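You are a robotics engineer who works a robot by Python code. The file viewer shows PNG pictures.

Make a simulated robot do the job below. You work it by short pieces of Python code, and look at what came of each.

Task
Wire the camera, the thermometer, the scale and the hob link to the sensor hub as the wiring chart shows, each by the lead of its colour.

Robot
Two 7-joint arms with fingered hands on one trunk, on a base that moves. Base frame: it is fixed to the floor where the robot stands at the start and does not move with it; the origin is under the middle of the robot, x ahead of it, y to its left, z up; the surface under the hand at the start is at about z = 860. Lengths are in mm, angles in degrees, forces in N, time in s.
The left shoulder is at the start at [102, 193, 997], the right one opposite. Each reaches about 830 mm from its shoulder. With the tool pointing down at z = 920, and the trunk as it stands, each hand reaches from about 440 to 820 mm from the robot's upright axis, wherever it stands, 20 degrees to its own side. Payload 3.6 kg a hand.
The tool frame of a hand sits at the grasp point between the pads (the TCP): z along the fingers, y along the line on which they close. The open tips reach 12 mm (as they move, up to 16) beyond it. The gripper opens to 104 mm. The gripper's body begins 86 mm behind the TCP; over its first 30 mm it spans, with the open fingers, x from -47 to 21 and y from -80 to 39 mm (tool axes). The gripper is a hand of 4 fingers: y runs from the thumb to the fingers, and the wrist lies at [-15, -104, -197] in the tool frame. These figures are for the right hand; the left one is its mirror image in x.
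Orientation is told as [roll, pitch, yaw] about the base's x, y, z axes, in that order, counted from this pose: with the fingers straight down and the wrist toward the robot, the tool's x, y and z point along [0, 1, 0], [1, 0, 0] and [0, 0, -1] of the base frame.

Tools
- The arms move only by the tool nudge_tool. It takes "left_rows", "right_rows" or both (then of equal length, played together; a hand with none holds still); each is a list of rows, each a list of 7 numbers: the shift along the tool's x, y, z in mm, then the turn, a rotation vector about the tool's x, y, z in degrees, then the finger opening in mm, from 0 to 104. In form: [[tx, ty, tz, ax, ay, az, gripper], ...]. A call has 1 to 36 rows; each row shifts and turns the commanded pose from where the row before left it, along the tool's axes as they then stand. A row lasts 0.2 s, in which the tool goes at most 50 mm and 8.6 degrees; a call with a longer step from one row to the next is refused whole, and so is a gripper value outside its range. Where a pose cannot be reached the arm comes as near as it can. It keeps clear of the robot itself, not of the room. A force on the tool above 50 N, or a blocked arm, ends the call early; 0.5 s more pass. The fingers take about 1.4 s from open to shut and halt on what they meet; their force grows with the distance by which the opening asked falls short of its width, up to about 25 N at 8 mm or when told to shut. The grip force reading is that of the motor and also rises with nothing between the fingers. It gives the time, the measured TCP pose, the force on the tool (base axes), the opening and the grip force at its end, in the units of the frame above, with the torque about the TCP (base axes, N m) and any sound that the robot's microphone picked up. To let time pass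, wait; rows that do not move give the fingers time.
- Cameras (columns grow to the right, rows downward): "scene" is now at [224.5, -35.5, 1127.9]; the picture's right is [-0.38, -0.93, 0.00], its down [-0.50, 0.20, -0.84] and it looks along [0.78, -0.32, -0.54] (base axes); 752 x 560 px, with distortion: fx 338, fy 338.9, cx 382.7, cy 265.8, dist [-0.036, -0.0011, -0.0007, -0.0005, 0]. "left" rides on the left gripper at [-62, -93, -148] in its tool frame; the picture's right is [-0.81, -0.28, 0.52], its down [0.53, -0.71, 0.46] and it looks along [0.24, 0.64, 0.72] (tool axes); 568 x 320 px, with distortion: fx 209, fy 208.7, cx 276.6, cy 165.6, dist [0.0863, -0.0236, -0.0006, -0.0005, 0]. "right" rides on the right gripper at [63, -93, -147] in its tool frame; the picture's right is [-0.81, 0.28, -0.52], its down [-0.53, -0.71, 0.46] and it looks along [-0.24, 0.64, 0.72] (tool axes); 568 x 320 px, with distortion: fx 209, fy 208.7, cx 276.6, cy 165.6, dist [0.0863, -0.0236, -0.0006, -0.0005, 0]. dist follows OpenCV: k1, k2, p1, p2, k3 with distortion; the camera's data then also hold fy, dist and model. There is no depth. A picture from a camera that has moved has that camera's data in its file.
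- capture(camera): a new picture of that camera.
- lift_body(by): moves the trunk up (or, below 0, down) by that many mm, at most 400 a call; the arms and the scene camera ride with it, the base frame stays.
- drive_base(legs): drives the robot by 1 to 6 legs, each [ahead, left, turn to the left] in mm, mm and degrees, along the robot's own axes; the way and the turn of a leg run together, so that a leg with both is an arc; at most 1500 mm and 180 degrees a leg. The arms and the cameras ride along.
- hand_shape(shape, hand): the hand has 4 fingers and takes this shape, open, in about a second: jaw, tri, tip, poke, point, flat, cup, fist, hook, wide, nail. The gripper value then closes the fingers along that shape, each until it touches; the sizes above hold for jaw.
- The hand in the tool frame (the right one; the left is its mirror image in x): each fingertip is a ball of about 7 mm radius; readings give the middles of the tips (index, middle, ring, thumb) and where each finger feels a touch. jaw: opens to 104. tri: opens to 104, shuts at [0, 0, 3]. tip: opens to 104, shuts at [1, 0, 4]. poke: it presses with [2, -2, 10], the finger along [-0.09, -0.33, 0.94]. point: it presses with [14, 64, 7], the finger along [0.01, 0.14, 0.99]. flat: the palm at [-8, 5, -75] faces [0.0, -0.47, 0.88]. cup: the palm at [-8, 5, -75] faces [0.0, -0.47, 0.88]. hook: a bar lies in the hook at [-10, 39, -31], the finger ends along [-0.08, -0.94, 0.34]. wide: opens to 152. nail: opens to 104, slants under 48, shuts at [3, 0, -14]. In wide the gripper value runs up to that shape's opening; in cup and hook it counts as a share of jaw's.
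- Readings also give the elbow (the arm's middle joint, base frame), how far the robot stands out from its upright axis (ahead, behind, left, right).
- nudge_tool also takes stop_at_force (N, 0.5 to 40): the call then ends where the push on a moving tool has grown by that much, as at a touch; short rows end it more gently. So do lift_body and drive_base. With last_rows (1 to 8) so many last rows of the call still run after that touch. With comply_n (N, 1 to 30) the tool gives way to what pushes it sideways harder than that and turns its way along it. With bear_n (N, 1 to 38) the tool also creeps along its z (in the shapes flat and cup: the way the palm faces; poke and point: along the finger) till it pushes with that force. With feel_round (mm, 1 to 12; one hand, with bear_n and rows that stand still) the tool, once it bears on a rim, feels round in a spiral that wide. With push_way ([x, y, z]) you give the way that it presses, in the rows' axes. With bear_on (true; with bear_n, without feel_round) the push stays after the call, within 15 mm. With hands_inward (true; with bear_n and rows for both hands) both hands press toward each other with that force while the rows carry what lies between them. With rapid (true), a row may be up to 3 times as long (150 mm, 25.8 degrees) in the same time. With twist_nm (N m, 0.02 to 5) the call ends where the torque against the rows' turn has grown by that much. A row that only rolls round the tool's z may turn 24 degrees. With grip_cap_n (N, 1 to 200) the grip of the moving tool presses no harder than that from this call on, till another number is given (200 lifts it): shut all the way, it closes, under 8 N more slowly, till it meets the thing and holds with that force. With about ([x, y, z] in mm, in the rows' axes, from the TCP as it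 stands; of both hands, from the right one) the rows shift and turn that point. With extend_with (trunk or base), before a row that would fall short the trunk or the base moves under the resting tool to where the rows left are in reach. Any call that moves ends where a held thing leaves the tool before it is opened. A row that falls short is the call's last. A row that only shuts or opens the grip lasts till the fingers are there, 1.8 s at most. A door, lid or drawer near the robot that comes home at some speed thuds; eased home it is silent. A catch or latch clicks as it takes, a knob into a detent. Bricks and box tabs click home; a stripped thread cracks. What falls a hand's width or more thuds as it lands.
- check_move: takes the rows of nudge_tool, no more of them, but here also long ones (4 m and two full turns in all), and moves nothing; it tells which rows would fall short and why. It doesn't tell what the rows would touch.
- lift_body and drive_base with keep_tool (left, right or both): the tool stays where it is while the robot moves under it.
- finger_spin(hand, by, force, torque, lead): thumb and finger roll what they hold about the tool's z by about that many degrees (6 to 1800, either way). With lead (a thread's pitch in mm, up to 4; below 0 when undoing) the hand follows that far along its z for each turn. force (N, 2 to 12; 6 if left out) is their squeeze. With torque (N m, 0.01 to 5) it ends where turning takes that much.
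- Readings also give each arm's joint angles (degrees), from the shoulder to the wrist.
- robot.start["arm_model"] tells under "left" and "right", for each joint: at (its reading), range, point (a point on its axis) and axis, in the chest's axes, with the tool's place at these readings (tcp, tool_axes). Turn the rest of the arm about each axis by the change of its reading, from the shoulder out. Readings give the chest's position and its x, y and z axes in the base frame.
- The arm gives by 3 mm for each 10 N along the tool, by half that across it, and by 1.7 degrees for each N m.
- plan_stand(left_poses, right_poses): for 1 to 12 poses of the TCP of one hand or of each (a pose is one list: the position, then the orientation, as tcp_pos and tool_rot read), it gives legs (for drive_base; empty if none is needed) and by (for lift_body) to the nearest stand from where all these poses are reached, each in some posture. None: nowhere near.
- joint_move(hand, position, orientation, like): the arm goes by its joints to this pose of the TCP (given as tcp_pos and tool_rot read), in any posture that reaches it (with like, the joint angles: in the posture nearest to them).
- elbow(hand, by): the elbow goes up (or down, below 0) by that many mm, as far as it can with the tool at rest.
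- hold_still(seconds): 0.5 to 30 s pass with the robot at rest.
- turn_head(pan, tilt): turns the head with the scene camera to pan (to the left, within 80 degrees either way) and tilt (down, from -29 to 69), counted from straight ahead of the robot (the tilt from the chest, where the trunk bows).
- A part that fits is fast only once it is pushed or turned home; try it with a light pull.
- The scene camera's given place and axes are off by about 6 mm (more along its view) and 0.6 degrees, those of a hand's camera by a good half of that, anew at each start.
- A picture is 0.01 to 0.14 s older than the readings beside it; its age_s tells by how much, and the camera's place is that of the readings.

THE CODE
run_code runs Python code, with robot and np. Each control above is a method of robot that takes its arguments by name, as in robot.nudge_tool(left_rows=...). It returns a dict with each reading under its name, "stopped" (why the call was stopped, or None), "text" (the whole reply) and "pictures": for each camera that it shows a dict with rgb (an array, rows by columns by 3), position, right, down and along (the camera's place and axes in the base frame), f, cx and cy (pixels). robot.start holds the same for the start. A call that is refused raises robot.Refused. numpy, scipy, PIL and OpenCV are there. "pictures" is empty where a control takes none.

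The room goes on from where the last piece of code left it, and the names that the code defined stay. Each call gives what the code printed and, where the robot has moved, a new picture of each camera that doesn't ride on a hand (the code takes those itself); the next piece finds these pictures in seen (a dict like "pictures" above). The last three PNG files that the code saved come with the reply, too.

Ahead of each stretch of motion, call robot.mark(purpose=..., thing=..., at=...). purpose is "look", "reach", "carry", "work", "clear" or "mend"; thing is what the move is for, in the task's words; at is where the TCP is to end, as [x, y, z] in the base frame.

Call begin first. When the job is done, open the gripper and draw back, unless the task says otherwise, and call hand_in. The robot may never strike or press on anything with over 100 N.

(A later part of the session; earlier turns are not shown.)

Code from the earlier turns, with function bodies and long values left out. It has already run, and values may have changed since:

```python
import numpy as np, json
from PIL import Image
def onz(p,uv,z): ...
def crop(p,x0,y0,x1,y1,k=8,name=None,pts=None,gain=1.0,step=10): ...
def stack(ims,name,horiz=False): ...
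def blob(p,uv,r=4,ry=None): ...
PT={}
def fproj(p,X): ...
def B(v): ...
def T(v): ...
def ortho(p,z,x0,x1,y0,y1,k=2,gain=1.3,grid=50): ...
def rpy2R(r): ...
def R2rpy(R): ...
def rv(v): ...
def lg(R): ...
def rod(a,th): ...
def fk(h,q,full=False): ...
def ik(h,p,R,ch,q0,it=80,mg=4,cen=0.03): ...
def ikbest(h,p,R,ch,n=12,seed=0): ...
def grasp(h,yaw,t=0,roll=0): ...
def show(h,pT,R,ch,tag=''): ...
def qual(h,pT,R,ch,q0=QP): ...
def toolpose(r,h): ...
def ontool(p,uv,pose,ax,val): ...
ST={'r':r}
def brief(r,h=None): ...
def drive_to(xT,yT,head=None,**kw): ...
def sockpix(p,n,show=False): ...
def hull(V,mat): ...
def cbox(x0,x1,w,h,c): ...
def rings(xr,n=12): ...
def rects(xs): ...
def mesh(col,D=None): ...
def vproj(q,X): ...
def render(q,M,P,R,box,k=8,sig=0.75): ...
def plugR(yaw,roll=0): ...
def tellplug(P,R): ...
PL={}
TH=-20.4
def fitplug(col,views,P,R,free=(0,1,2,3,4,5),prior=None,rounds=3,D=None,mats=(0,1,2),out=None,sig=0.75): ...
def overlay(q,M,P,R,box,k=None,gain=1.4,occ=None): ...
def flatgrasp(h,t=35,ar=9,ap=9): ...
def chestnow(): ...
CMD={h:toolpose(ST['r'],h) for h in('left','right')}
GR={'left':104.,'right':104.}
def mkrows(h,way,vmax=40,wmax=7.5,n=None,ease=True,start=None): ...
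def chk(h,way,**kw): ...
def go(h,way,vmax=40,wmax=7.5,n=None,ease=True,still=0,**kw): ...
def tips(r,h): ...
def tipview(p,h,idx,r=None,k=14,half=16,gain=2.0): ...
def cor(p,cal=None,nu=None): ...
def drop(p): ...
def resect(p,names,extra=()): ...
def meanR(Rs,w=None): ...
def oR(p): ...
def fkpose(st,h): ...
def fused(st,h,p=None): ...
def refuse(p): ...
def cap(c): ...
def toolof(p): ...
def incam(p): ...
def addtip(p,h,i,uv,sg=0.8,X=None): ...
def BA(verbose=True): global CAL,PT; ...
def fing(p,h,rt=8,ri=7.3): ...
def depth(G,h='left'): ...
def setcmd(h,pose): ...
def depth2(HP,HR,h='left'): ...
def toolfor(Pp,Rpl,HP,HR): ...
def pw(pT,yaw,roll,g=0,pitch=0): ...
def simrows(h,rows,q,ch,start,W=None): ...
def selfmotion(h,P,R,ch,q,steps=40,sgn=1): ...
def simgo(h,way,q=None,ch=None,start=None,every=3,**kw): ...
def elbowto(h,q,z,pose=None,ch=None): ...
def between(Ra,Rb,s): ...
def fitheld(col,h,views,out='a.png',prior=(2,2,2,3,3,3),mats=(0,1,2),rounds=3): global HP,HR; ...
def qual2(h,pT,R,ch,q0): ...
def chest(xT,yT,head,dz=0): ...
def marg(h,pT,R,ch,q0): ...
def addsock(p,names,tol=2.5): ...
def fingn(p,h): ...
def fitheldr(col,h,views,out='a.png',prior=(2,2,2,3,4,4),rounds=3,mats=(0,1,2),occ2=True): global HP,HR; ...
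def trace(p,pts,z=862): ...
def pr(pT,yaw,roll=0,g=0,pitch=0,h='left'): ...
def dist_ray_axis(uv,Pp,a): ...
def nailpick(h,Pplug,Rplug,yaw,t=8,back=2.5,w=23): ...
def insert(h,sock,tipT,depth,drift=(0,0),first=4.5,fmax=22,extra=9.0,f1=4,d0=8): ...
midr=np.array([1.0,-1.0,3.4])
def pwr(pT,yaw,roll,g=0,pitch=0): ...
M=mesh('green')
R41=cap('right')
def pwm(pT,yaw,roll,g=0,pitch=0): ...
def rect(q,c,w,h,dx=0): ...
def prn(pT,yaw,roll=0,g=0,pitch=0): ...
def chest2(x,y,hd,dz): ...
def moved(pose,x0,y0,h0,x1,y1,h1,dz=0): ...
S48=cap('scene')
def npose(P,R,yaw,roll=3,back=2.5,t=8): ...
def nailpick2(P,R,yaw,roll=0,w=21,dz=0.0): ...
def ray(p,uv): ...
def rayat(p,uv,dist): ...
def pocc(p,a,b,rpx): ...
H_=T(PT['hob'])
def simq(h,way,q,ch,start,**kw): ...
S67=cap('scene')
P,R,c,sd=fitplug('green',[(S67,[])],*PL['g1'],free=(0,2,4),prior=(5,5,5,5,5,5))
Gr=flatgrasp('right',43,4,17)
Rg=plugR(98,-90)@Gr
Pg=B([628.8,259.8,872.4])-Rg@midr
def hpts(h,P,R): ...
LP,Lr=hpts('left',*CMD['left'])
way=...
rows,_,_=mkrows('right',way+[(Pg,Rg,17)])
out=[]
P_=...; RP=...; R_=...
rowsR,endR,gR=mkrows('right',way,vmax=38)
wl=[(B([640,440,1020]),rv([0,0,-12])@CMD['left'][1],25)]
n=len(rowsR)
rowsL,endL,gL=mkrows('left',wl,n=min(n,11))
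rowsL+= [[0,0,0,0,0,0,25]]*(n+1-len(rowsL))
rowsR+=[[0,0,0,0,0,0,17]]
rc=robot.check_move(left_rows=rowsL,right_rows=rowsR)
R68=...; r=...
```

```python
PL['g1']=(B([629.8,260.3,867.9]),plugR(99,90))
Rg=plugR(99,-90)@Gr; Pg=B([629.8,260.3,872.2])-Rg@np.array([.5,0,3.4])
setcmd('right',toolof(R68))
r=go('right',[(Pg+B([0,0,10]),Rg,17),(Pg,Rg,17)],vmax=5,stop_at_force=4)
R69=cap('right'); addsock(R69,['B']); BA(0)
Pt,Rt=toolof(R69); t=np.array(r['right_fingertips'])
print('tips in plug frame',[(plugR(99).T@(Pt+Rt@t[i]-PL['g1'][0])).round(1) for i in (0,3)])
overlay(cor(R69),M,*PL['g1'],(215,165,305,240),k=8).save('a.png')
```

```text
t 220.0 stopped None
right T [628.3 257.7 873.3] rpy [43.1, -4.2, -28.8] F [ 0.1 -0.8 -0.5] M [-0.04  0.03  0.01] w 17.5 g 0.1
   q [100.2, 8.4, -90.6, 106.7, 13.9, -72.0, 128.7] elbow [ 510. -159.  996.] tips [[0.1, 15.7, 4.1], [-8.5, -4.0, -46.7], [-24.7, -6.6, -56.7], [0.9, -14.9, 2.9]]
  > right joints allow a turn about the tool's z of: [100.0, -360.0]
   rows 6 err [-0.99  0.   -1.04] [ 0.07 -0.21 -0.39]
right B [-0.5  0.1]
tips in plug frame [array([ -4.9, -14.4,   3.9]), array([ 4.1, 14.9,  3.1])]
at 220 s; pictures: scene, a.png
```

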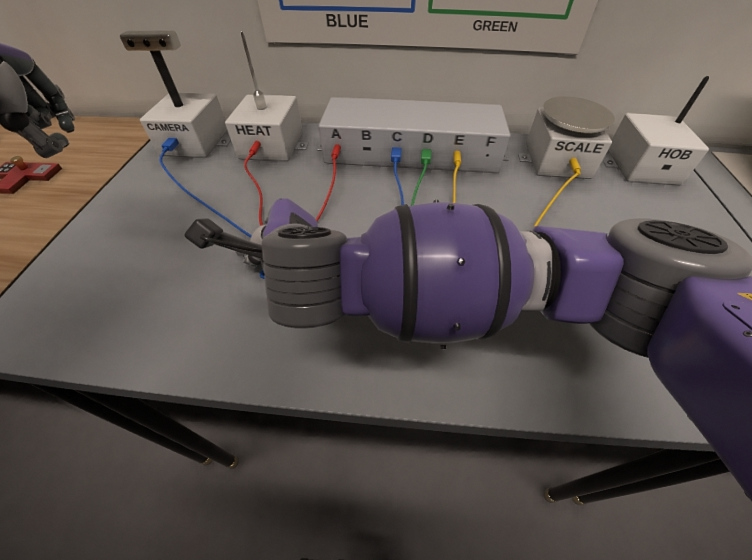

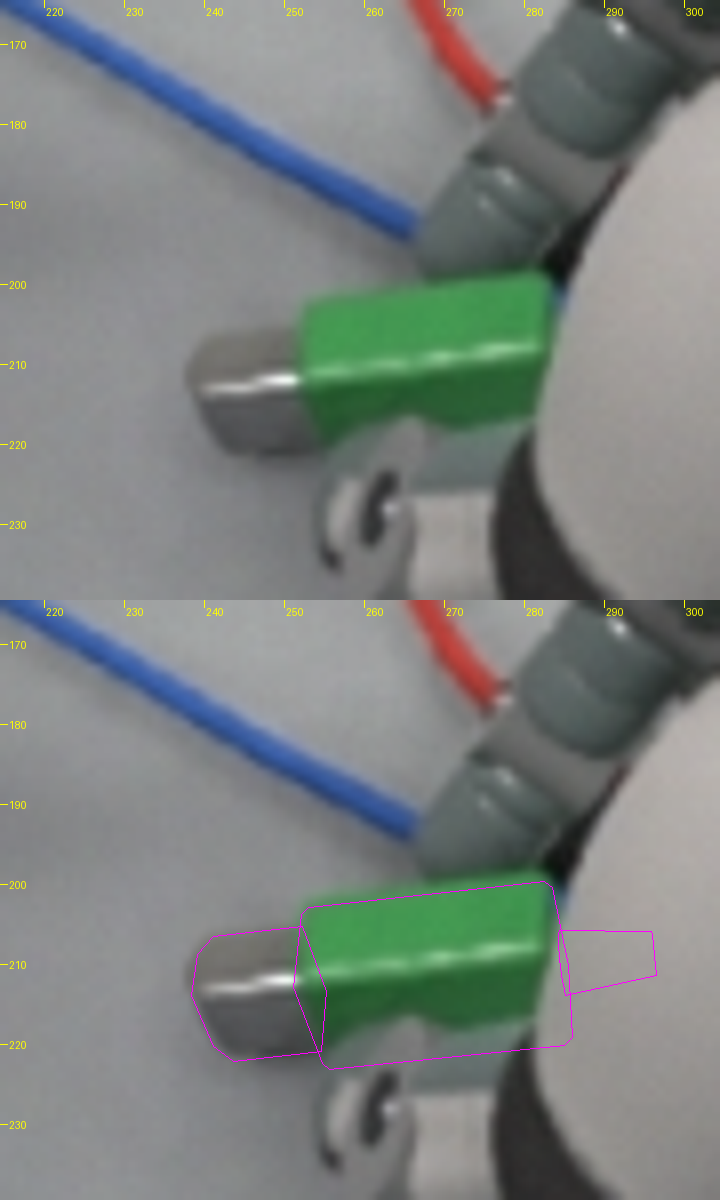

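```python
r=robot.nudge_tool(right_rows=[[0,0,0,0,0,0,0],[0,0,0,0,0,0,0]],grip_cap_n=7); GR['right']=0; brief(r,'right')
R70=cap('right'); addsock(R70,['B']); BA(0)
Pt,Rt=toolof(R70); setcmd('right',(Pt,Rt))
HP,HR=Rt.T@(PL['g1'][0]-Pt),Rt.T@plugR(99,-90)
P,R=fitheld('green','right',[R70])
stack([crop(Rr,215,165,305,240,7,gain=1.4) for Rr in (R69,R70,R41)],'b.png',True)
HPr=np.array([-1.4,1.2,6.7]); HRr=HR@rv(0.7*lg(HR.T@flatgrasp('right',43,4,9).T))
xb,yb=T([*r['robot x, y, heading'][:2],0])[:2]; h0=r['robot x, y, heading'][2]-TH; q0=np.array(r['right_joint angles']); ch=chestnow()
for w1,w2 in [(pwr([655,170,930],65,65),pwr([700,-40,935],25,30)),(pwr([655,200,925],50,45),pwr([700,-40,935],15,15)),(pwr([660,150,930],90,85),pwr([700,-40,935],40,50)),(pwr([655,200,925],45,75),pwr([700,-40,935],10,40)),(pwr([655,200,925],85,45),pwr([700,-40,935],40,10))]:
    o=simq('right',[(Pt+[0,0,28],Rt,0),w1,w2],q0,ch,(Pt,Rt))
    ch2=chest2(134,-195,h0,116); st=moved(w2[:2],xb,yb,h0,134,-195,h0)
    o2=simq('right',[pwr([H_[0]-26-16,H_[1],H_[2]+4],0,0),pwr([H_[0]-8,H_[1],H_[2]],0,0)],o[0],ch2,st)
    print(o[0].round(),[round(float(a),1) for a in o[1:]],o2[0].round(),[round(float(a),1) for a in o2[1:]])
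```

```text
t 221.1 stopped None
right T [628.4 257.9 873.7] rpy [43.1, -4.2, -28.8] F [ 0.   0.2 -0.1] M [0.01 0.01 0.02] w 12.0 g 6.9
   q [100.3, 8.3, -90.6, 106.7, 13.9, -72.0, 128.7] elbow [ 510. -159.  996.] tips [[1.6, 9.6, 3.1], [-9.2, -3.0, -51.9], [-25.1, -6.4, -58.9], [-0.2, -13.4, 1.7]]
  > left_mean force: [0.05, -0.1, 0.17]
  > right_mean force: [-0.1, 0.18, 0.12]
  > right_touch: [[0.5, 4.7, 2.8], -, -, [1.2, -7.3, 3.6]]
  > right joints allow a turn about the tool's z of: [100.0, -360.0]
right B [-0.   0.3]
T [631.9 263.  864.8] roll -88.5 pitch(down) -1.6 yaw 97.4 215.9 [0.18 0.64 0.55 1.26 0.92 1.02]
tip [628.57 288.78 865.49] in hand [-2.21  1.88 11.06] [-0.27 -0.11 -0.96] {'PIP': 24.1, 'DIP': 20.8, 'MCP': 15.4, 'mPIP': 16.1, 'mMCP': 12.8}
[ 89.  40. -44. 111.  65. -95. 158.] [993.5, 993.5, 14.3, 7.0, 0.0] [ 86.  35. -32.  67.  76. -73. 146.] [965.5, 979.4, 11.9, 7.0, 0.0]
[ 78.  38. -31. 112.  67. -93. 166.] [953.9, 953.9, 6.3, 7.0, 0.0] [ 84.  32. -25.  67.  70. -77. 145.] [945.0, 967.9, 8.4, 7.0, 0.0]
[107.  46. -69. 115.  62. -87. 149.] [1010.0, 1063.1, 22.8, 4.0, 0.0] [ 95.  42. -55.  67.  92. -62. 147.] [1018.5, 1019.8, 11.4, 7.0, 0.0]
[  86.   30.  -42.  116.   46. -114.  171.] [968.0, 968.0, 1.0, 6.0, 2.9] [ 82.  29. -20.  67.  67. -80. 143.] [933.8, 960.8, 1.9, 7.0, 0.0]
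[ 95.  46. -54.  93.  96. -81. 133.] [1009.3, 1024.9, 30.6, 6.0, 0.0] [ 93.  42. -51.  67.  89. -64. 147.] [1010.8, 1013.0, 15.7, 7.0, 0.0]
at 221 s; pictures: scene, a.png, b.png
```

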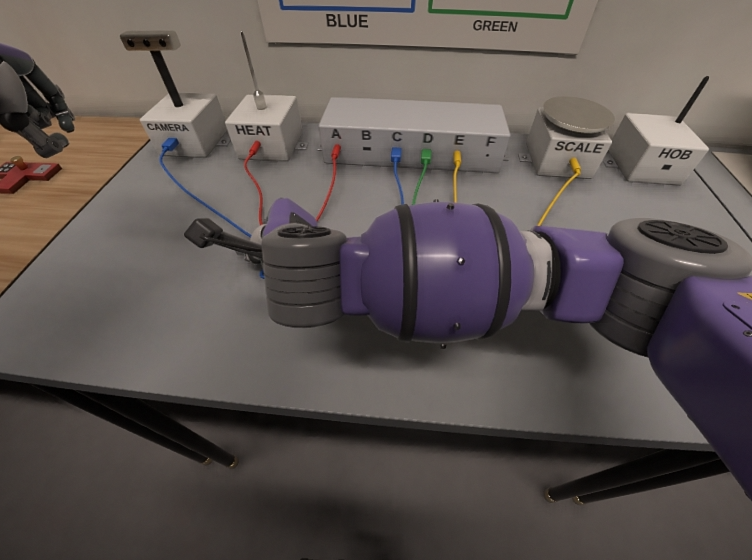

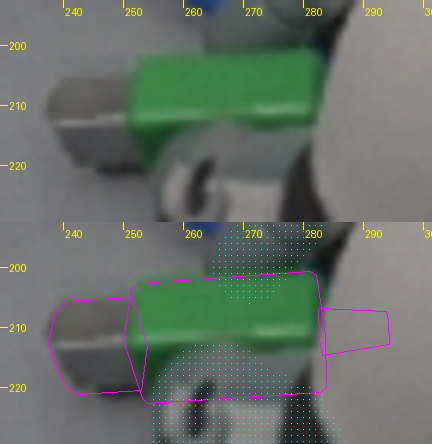

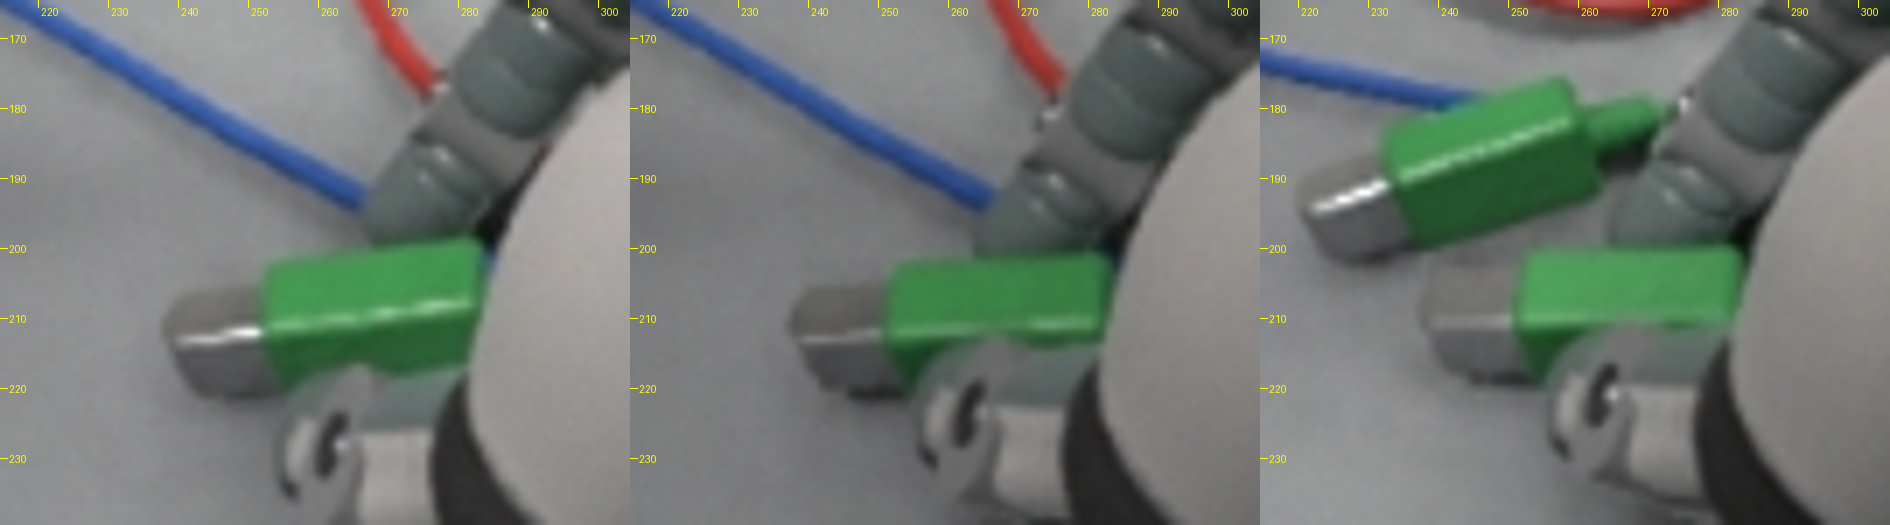

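```python
w1,w2=pwr([660,165,930],86,60),pwr([700,-40,935],38,25)
robot.mark(purpose='carry',thing='green lead to the hob link',at=pwr([H_[0]-14,H_[1],H_[2]],0,0)[0].tolist())
r=go('right',[(Pt+B([0,-3,30]),Rt,0)],vmax=10,ease=False,grip_cap_n=22)
R71=cap('right'); addsock(R71,['B']); BA(0)
crop(R71,200,150,360,300,6,'a.png',gain=1.4)
o=simq('right',[w1,w2],np.array(r['right_joint angles']),chestnow(),CMD['right'])
ch2=chest2(134,-195,h0,116); st=moved(w2[:2],xb,yb,h0,134,-195,h0)
o2=simq('right',[pwr([H_[0]-26-16,H_[1],H_[2]+4],0,0),pwr([H_[0]-8,H_[1],H_[2]],0,0)],o[0],ch2,st)
print(o[0].round(),[round(float(a),1) for a in o[1:]],o2[0].round(),[round(float(a),1) for a in o2[1:]])
```

```text
t 222.4 stopped None
right T [629.  255.7 903.1] rpy [43.0, -4.0, -28.6] F [ 0.1 -0.2  0.3] M [0.02 0.01 0.  ] w 8.4 g 22.3
   q [103.5, 8.8, -88.3, 108.8, 18.5, -73.8, 127.3] elbow [ 517. -160. 1017.] tips [[1.0, 8.9, 2.5], [-7.3, -1.2, -58.9], [-25.3, -4.7, -64.2], [0.6, -12.5, 2.0]]
  > right_touch: [[1.6, 4.7, 2.3], -, -, [2.0, -7.1, 3.6]]
  > right joints allow a turn about the tool's z of: [100.0, -360.0]
   rows 4 err [ 0.54  1.2  -1.09] [-0.07  0.22  0.19]
right B [-0.5 -1. ]
[101.  48. -60. 103.  84. -80. 142.] [1023.3, 1044.4, 30.3, 7.0, 0.0] [ 95.  42. -54.  67.  91. -63. 147.] [1016.2, 1017.8, 14.3, 7.0, 0.0]
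at 222 s; pictures: scene, a.png
```

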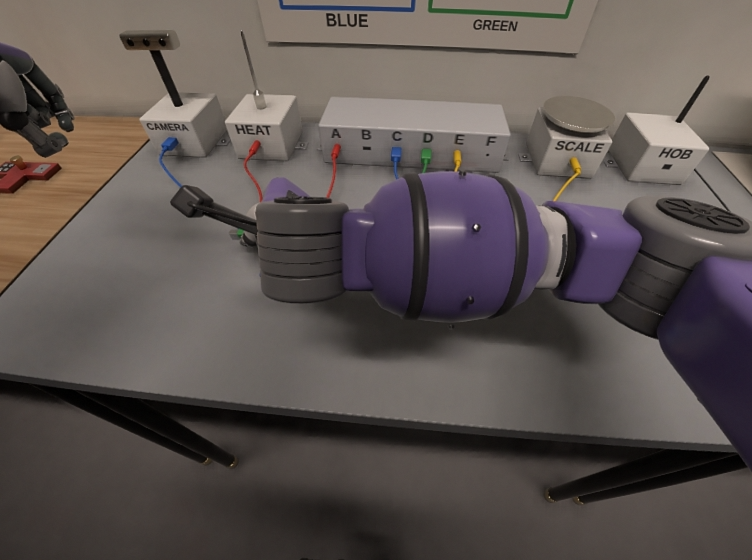

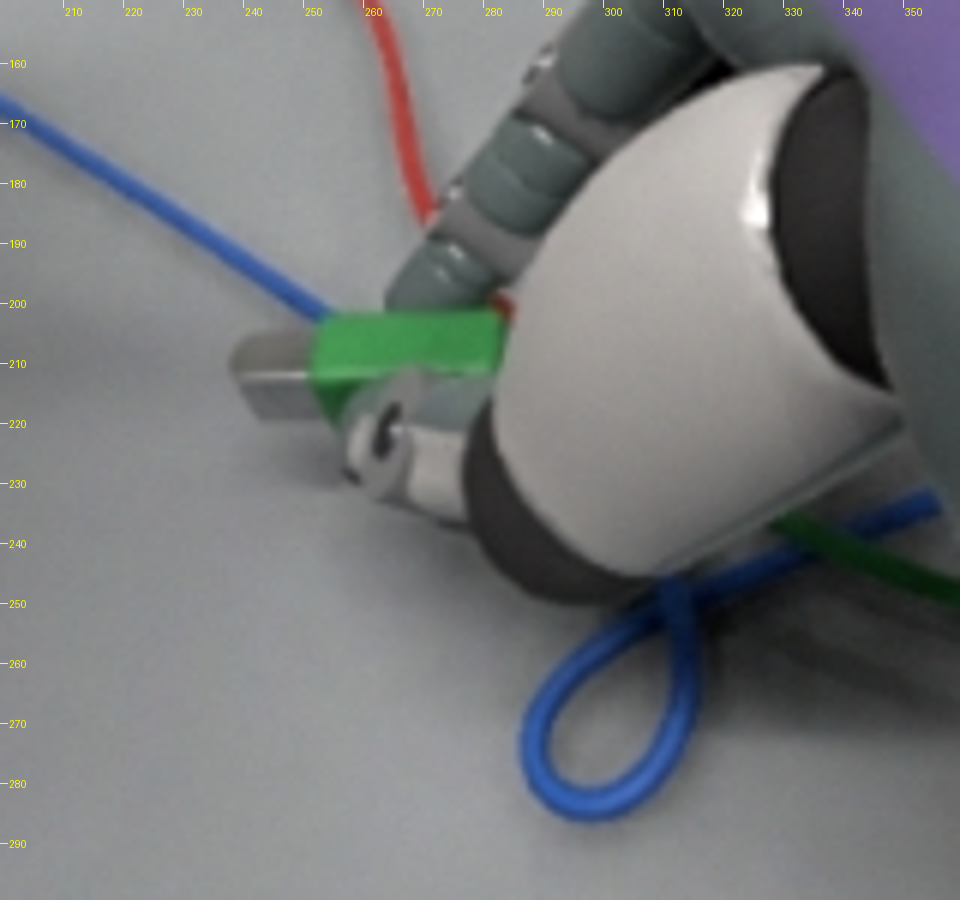

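```python
pts=[T(onz(cor(R71),np.array(u),862.)).round(1) for u in ((203,168),(252,201.5))]; ref=[T(onz(cor(R68),np.array(u),862.)).round(1) for u in ((229,188),(265,210))]; print(pts,ref)
dv=(ref[1]-ref[0])/np.linalg.norm(ref[1]-ref[0]); off=[abs(np.cross(dv,p-ref[0])[2]) for p in pts]; print(off)
if max(off)<4:
    r=go('right',[w1,w2],vmax=26,wmax=6.5)
    S72=cap('scene'); R72=cap('right')
    Image.fromarray(R72['rgb']).resize((1136,640),Image.BICUBIC).save('b.png')
```

```text
[array([727.3, 379.9, 862. ]), array([668.5, 291.5, 862. ])] [array([685.7, 322.2, 862. ]), array([654.1, 271.1, 862. ])]
[np.float64(5.033840652681629), np.float64(1.5179416331324145)]
at 222 s; pictures: none, as the robot has not moved
```

```python
r=go('right',[w1,w2],vmax=26,wmax=6.5)
S72=cap('scene'); R72=cap('right')
Image.fromarray(R72['rgb']).resize((1136,640),Image.BICUBIC).save('b.png')
```

```text
t 226.2 stopped None
right T [700.6 -46.6 939.8] rpy [22.4, 58.5, -94.4] F [ 0.1 -1.2  0. ] M [-0.02  0.02  0.02] w 7.8 g 22.0
   q [101.7, 47.9, -60.8, 102.1, 84.7, -80.6, 141.2] elbow [ 443. -358. 1046.] tips [[1.1, 9.1, 4.7], [-7.3, -1.2, -58.9], [-24.8, -3.8, -65.0], [0.2, -11.2, 2.0]]
  > right_touch: [[1.9, 5.6, 3.7], -, -, [0.6, -5.9, 2.9]]
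  > right joints allow a turn about the tool's z of: [90.0, -360.0]
   rows 17 err [ 0.44 -1.35  0.27] [-0.15  0.44  0.15]
at 226 s; pictures: scene, b.png
```

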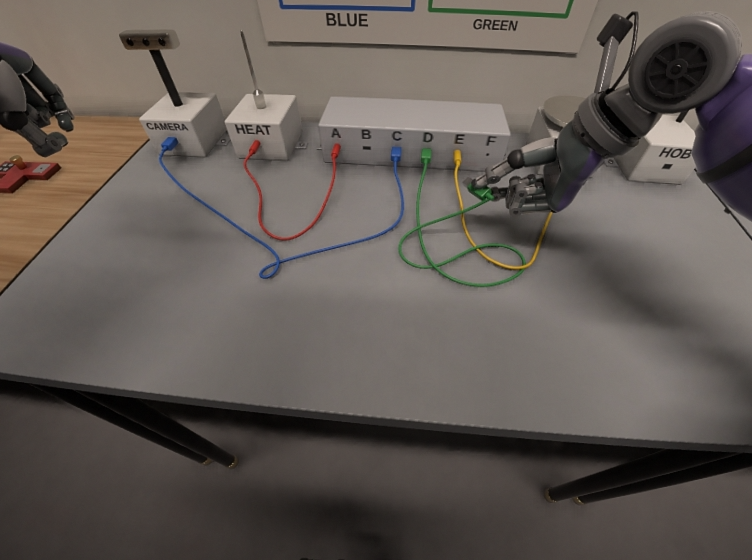

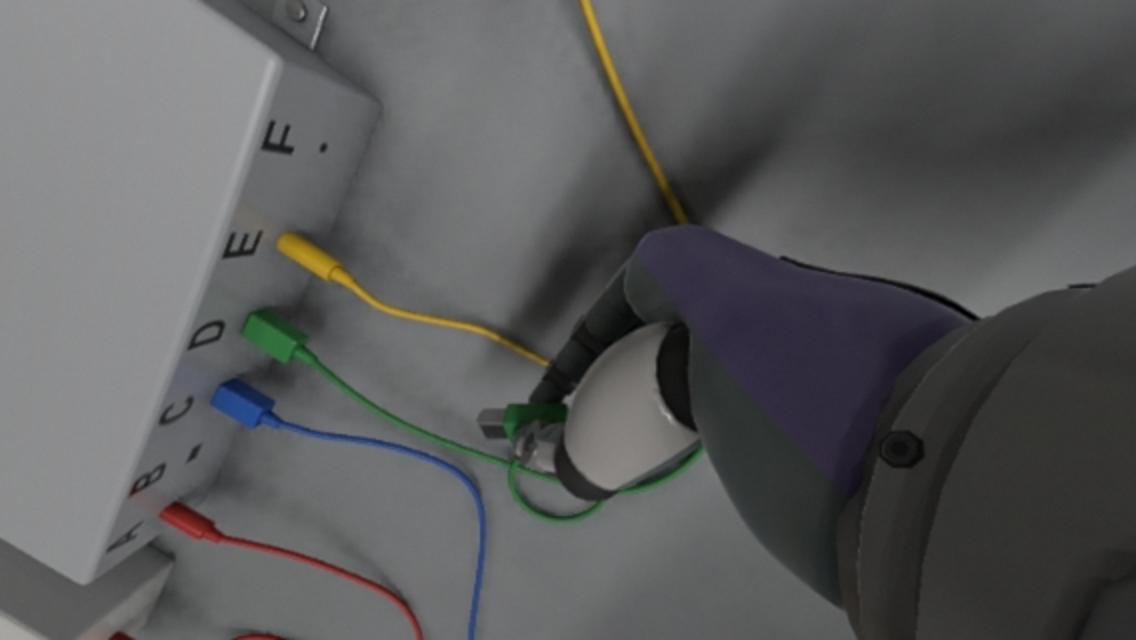

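```python
r=drive_to(134,-195,TH+0.6,stop_at_force=4); brief(r,'right')
S73=cap('scene'); R73=cap('right')
addsock(S73,['B','F','hob']); addsock(R73,['F','hob']); BA(0)
Image.fromarray(R73['rgb']).resize((1136,640),Image.BICUBIC).save('b.png')
```

```text
base T [ 135.2 -193.6    0. ] -19.6 stopped None
t 231.6 stopped None
right T [ 698.8 -280.6  941.2] rpy [22.4, 58.5, -94.0] F [-0.5  0.  -0.4] M [0.05 0.02 0.01] w 7.9 g 22.5
   q [101.8, 47.8, -60.8, 102.1, 84.7, -80.7, 141.2] elbow [ 438. -598. 1046.] tips [[1.1, 9.1, 4.7], [-7.3, -1.2, -58.9], [-24.8, -3.8, -65.0], [2.3, -11.0, 1.5]]
  > right_touch: [[1.6, 5.6, 3.3], -, -, [2.3, -5.8, 3.2]]
scene B [-0.1  0. ]; F [-0.1  0.1]; hob: rejected [ 14.07 -16.44]
right F [0.4 0.3]
at 232 s; pictures: scene, b.png
```

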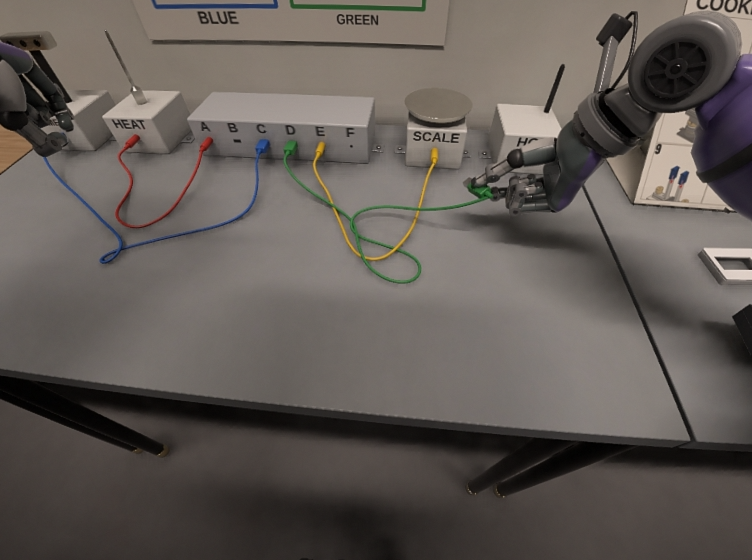

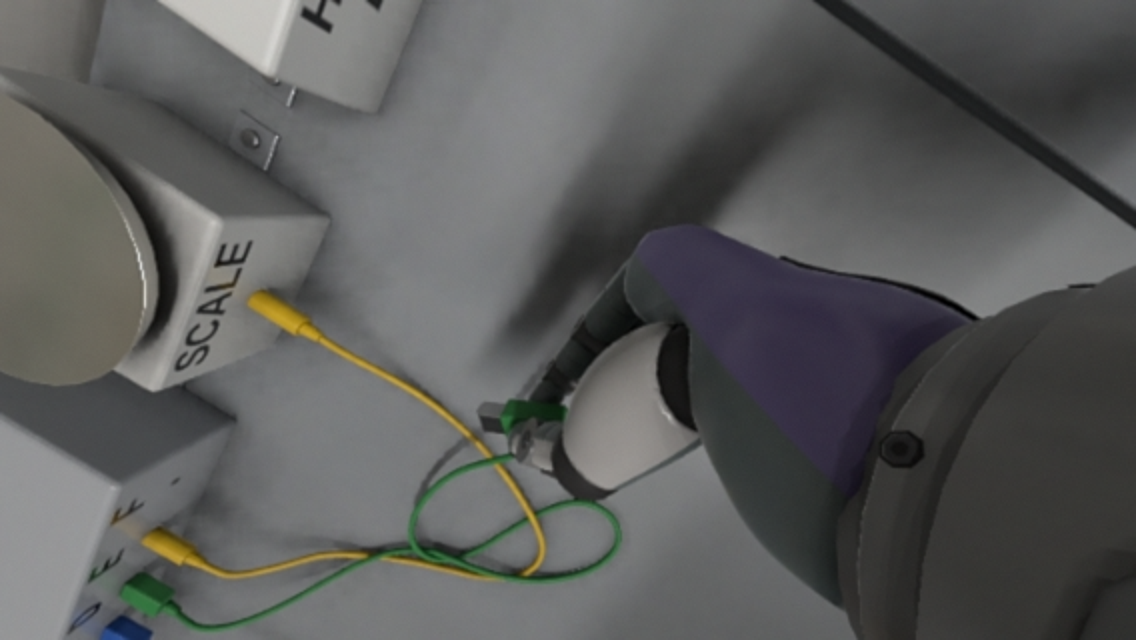

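```python
HP,HR=HPr.copy(),HRr.copy()
P,R=fitheld('green','right',[R73,S73],prior=(2,2,1.5,6,6,6),rounds=4)
stack([crop(Rr,225,185,300,240,8,gain=1.6) for Rr in (R71,R72,R73)],'b.png',True)
ortho(S73,863,480,870,-420,120,k=2).save('c.png')
```

```text
T [ 699.3 -277.   937.8] roll -26.1 pitch(down) 8.0 yaw 35.1 482.0 [0.09 0.07 0.09 0.75 0.3  0.28]
tip [ 720.35 -262.16  934.17] in hand [-0.48  0.12  5.65] [-0.05 -0.06 -1.  ] {'PIP': 34.2, 'DIP': 27.0, 'MCP': 33.2, 'mPIP': 27.6, 'mMCP': 34.0}
at 232 s; pictures: a.png, b.png, c.png
```

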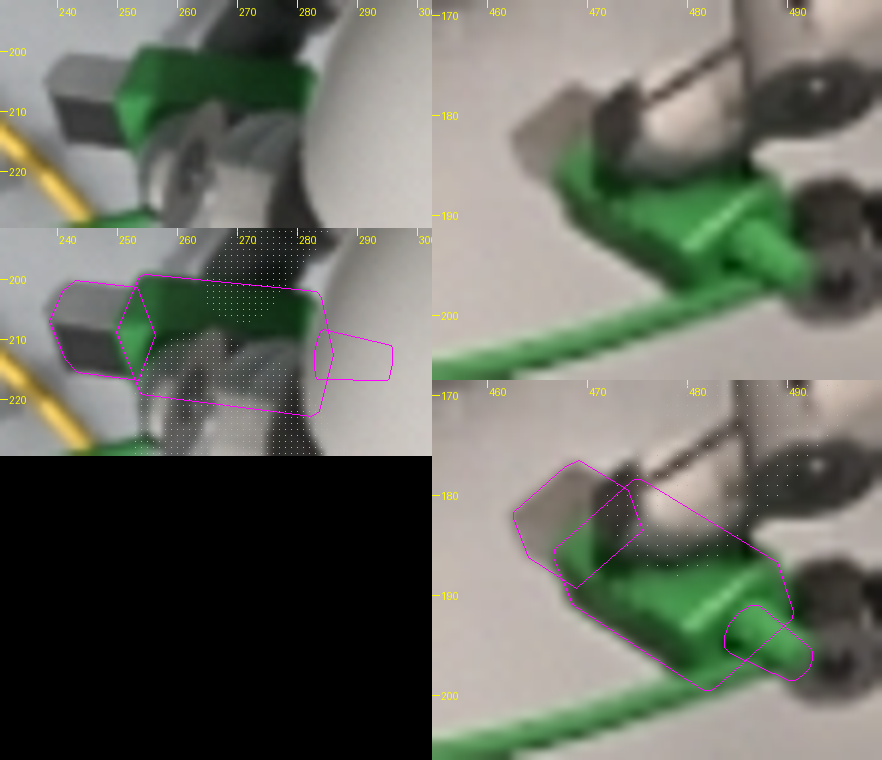

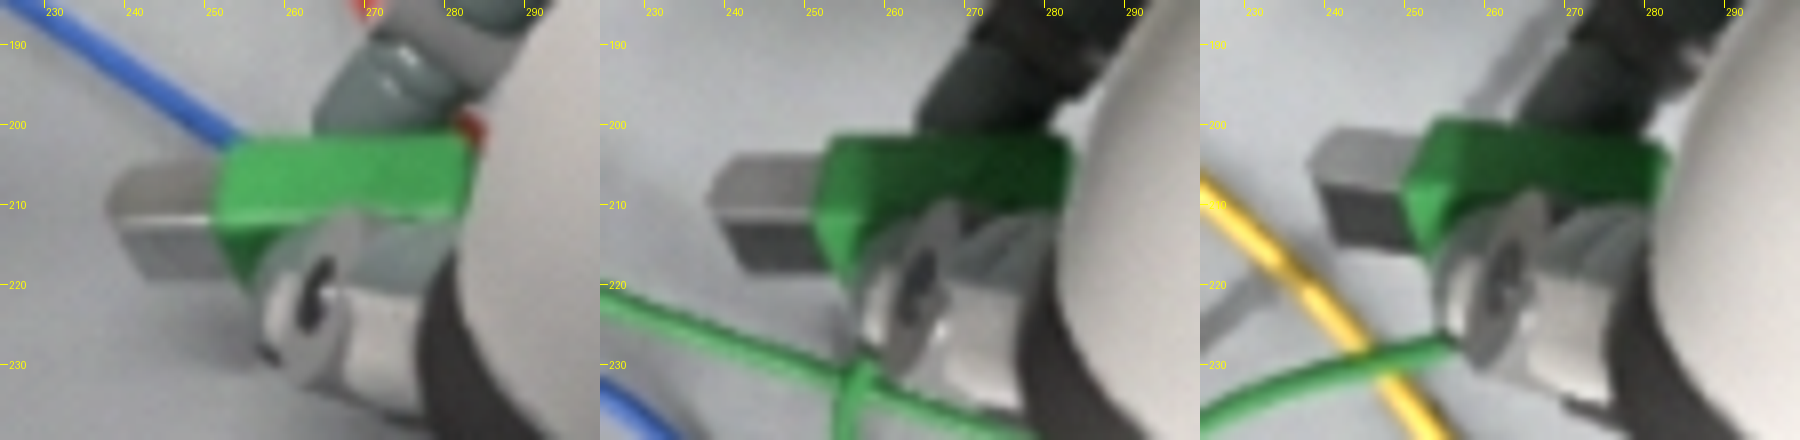

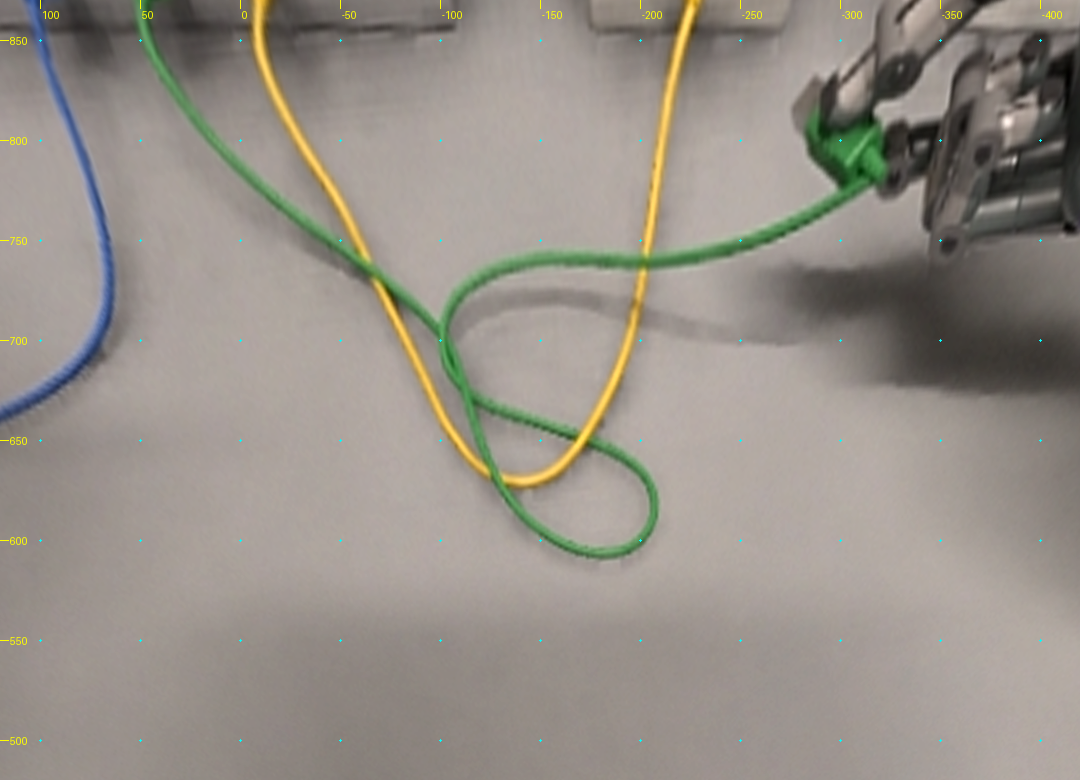

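```python
H_=T(PT['hob']); setcmd('right',toolof(R73))
way=[pwm([765,-352,921],14,11,0,2),pwm([H_[0]-26-16,H_[1],H_[2]+5.5],0,2,0,2)]
simgo('right',way+[pwm([H_[0]-8,H_[1],H_[2]],0,2,0,2)],every=0)
for w in way+[pwm([H_[0]-8,H_[1],H_[2]],0,2,0,2)]:
    RP,Rr2=hpts('right',w[0],w[1]); print(T(RP[-1]).round(),(RP[:,2]-Rr2).round())
rc=chk('right',way,vmax=20)
if 'every row' in rc['text']:
    r=go('right',way,vmax=20,wmax=6,grip_cap_n=25,stop_at_force=4,still=1)
    R74=cap('right'); S74=cap('scene')
    Image.fromarray(R74['rgb']).resize((1136,640),Image.BICUBIC).save('b.png')
```

```text
min elbow z 1008 max err 0.0 0.0 min margin 17.9 end [ 91.  46. -54.  73.  89. -56. 147.]
[ 748. -493. 1065.] [ 898.  927.  884.  962.  882.  944.  979. 1018. 1043.]
[ 763. -536. 1023.] [ 878.  907.  858.  938.  853.  915.  946.  981. 1001.]
[ 797. -536. 1017.] [872. 902. 853. 933. 848. 909. 940. 975. 995.]
10 rows: every row is in reach
right fingertips at the last pose, as now bent (base frame): [[627.0, -646.0, 892.0], [569.0, -666.0, 911.0], [556.0, -653.0, 914.0], [628.0, -647.0, 912.0]]
t 238.8 stopped None
right T [ 809.2 -387.5  901.5] rpy [1.7, 82.6, -151.3] F [-0.3  1.  -0.5] M [-0.02  0.02 -0.01] w 7.6 g 25.2
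   q [88.1, 52.0, -53.4, 84.8, 87.8, -54.3, 153.2] elbow [ 407. -616. 1009.] tips [[0.6, 9.7, 2.8], [-7.3, -1.2, -58.9], [-24.8, -3.8, -65.0], [1.3, -11.9, 1.1]]
  > right_touch: [[1.2, 5.9, 2.7], -, -, [1.3, -6.0, 2.6]]
  > right joints allow a turn about the tool's z of: [80.0, -110.0]
   rows 11 err [-1.31  0.16 -0.88] [-0.02  0.08  0.09]
at 239 s; pictures: scene, b.png
```

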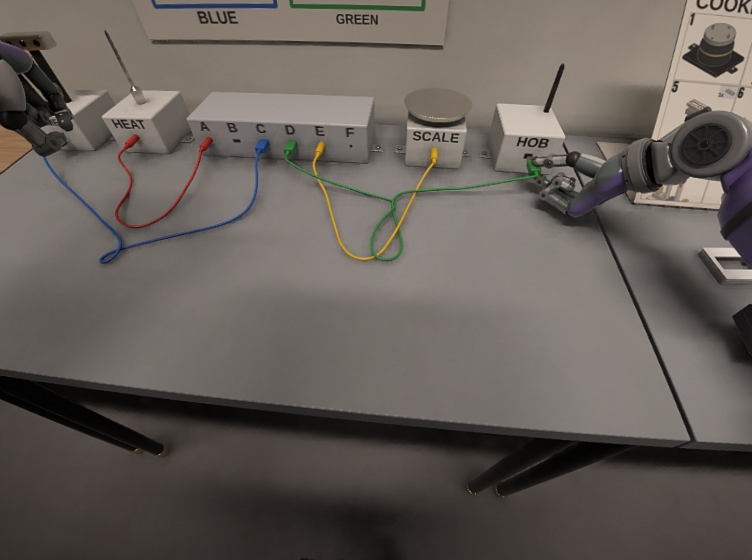

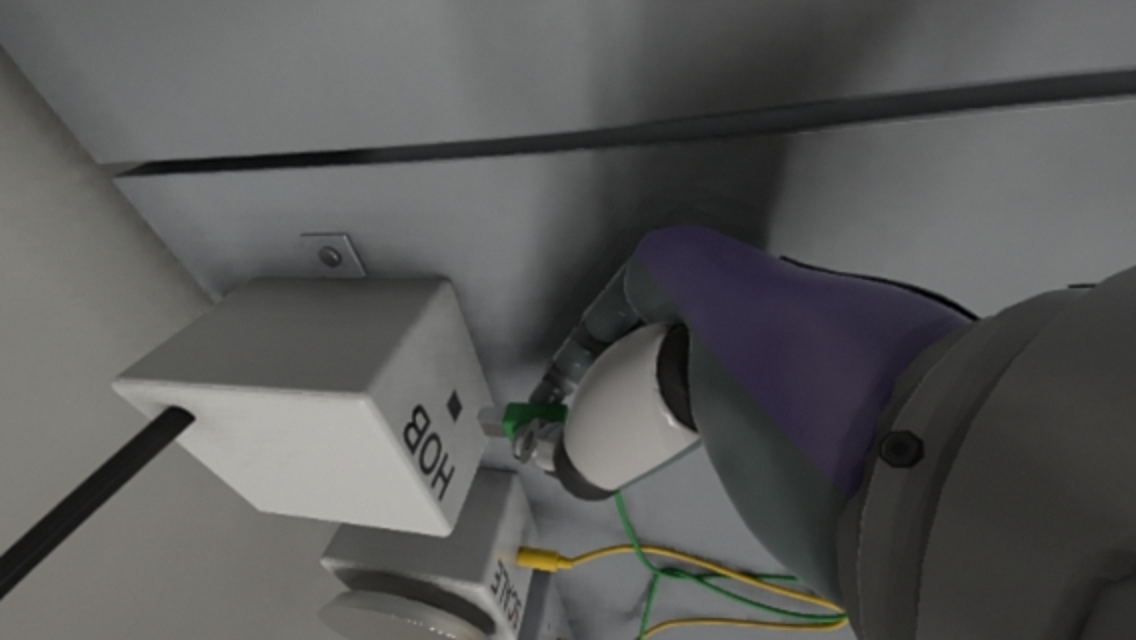

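```python
addsock(R74,['hob'],tol=3.5); addsock(S74,['B','F']); BA(0)
print(T(toolof(R74)[0]),T(fused(r,'right')[0]),T(CMD['right'][0]))
P,R=fitheld('green','right',[R74,S74],prior=(2,2,1.5,6,6,6),rounds=4)
print(T(PT['hob']))
stack([crop(R74,210,180,300,250,8,gain=1.6,pts=vproj(cor(R74),PT['hob'])),crop(S74,510,135,600,225,7,gain=1.6,pts=vproj(cor(S74),PT['hob']))],'b.png',True)
```

```text
right hob [ 0.1 -1.2]
scene B [0. 0.]; F [-0.   0.1]
[ 810.28 -387.91  902.34] [ 809.86 -387.96  901.78] [ 810.55 -387.68  902.38]
T [ 813.3 -382.6  901.6] roll -3.7 pitch(down) -2.6 yaw 0.4 389.0 [0.11 0.11 0.1  1.05 0.36 0.41]
tip [ 839.25 -382.46  902.75] in hand [-1.35 -0.03  5.95] [-0.13 -0.03 -0.99] {'PIP': 33.4, 'DIP': 26.8, 'MCP': 31.1, 'mPIP': 25.6, 'mMCP': 30.3}
[ 855.97 -383.3   895.99]
at 239 s; pictures: a.png, b.png
```

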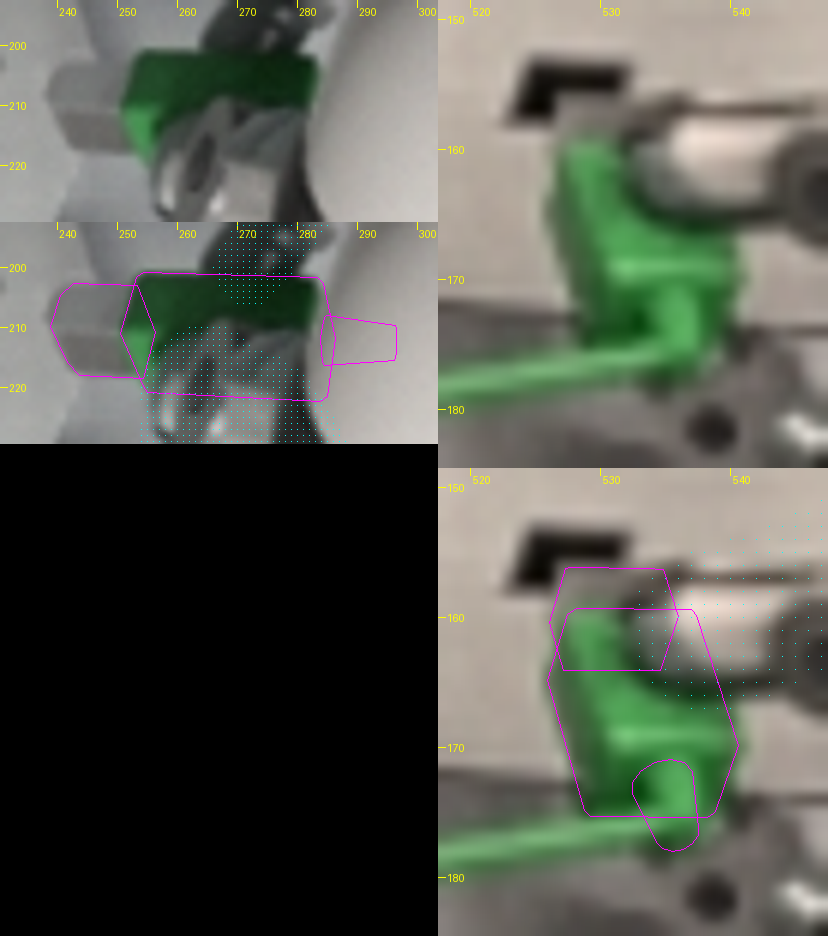

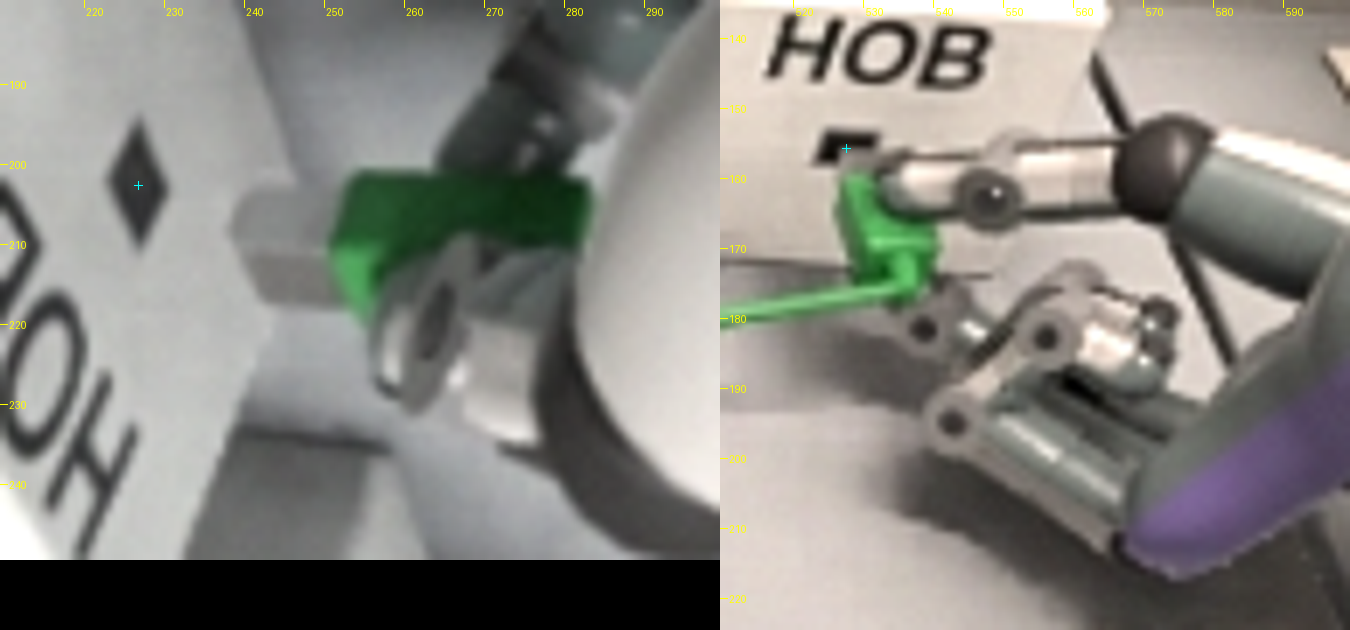

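```python
H_=T(PT['hob']); setcmd('right',toolof(R74))
w=pwm([H_[0]-26-3.5,H_[1],H_[2]+0.4],0,1.2,0,0.3)
r=go('right',[w],vmax=4,wmax=1.5,still=1,stop_at_force=4)
R75=cap('right'); S75=cap('scene')
addsock(S75,['B','F']); BA(0)
print(T(toolof(R75)[0]),T(fused(r,'right')[0]),T(CMD['right'][0]))
P,R=fitheld('green','right',[R75,S75],prior=(1,1,1,3,3,3))
print(T(PT['hob']))
stack([crop(R75,215,185,290,240,10,gain=1.6,pts=vproj(cor(R75),PT['hob'])),crop(S75,512,140,557,185,12,gain=1.6,pts=vproj(cor(S75),PT['hob']))],'b.png',True)
```

```text
t 240.2 stopped None
right T [ 823.5 -389.3  897.1] rpy [-26.1, 82.0, -179.3] F [-0.2  0.2  0.6] M [-0.01  0.02  0.02] w 7.6 g 25.1
   q [89.0, 49.0, -52.6, 78.6, 91.3, -56.5, 150.4] elbow [ 418. -602. 1005.] tips [[0.6, 9.7, 2.8], [-7.3, -1.2, -58.9], [-24.8, -3.8, -65.0], [1.3, -11.9, 1.1]]
  > right_touch: [[0.7, 6.1, 3.5], -, -, [1.6, -5.9, 2.4]]
  > right joints allow a turn about the tool's z of: [60.0, -200.0]
   rows 6 err [ 0.06 -0.68  0.05] [ 0.15 -0.24 -0.12]
scene B [-0. -0.]; F [-0.   0.1]
[ 822.79 -389.13  897.1 ] [ 822.75 -389.04  897.17] [ 823.47 -388.58  897.05]
T [ 826.1 -383.4  896. ] roll -0.6 pitch(down) 0.1 yaw 0.6 383.4 [0.13 0.15 0.12 1.12 0.43 0.46]
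tip [ 852.11 -383.11  895.91] in hand [-1.43  0.39  6.58] [-0.13 -0.04 -0.99] {'PIP': 32.7, 'DIP': 26.2, 'MCP': 30.1, 'mPIP': 25.0, 'mMCP': 29.3}
[ 855.97 -383.3   895.99]
at 240 s; pictures: scene, a.png, b.png
```

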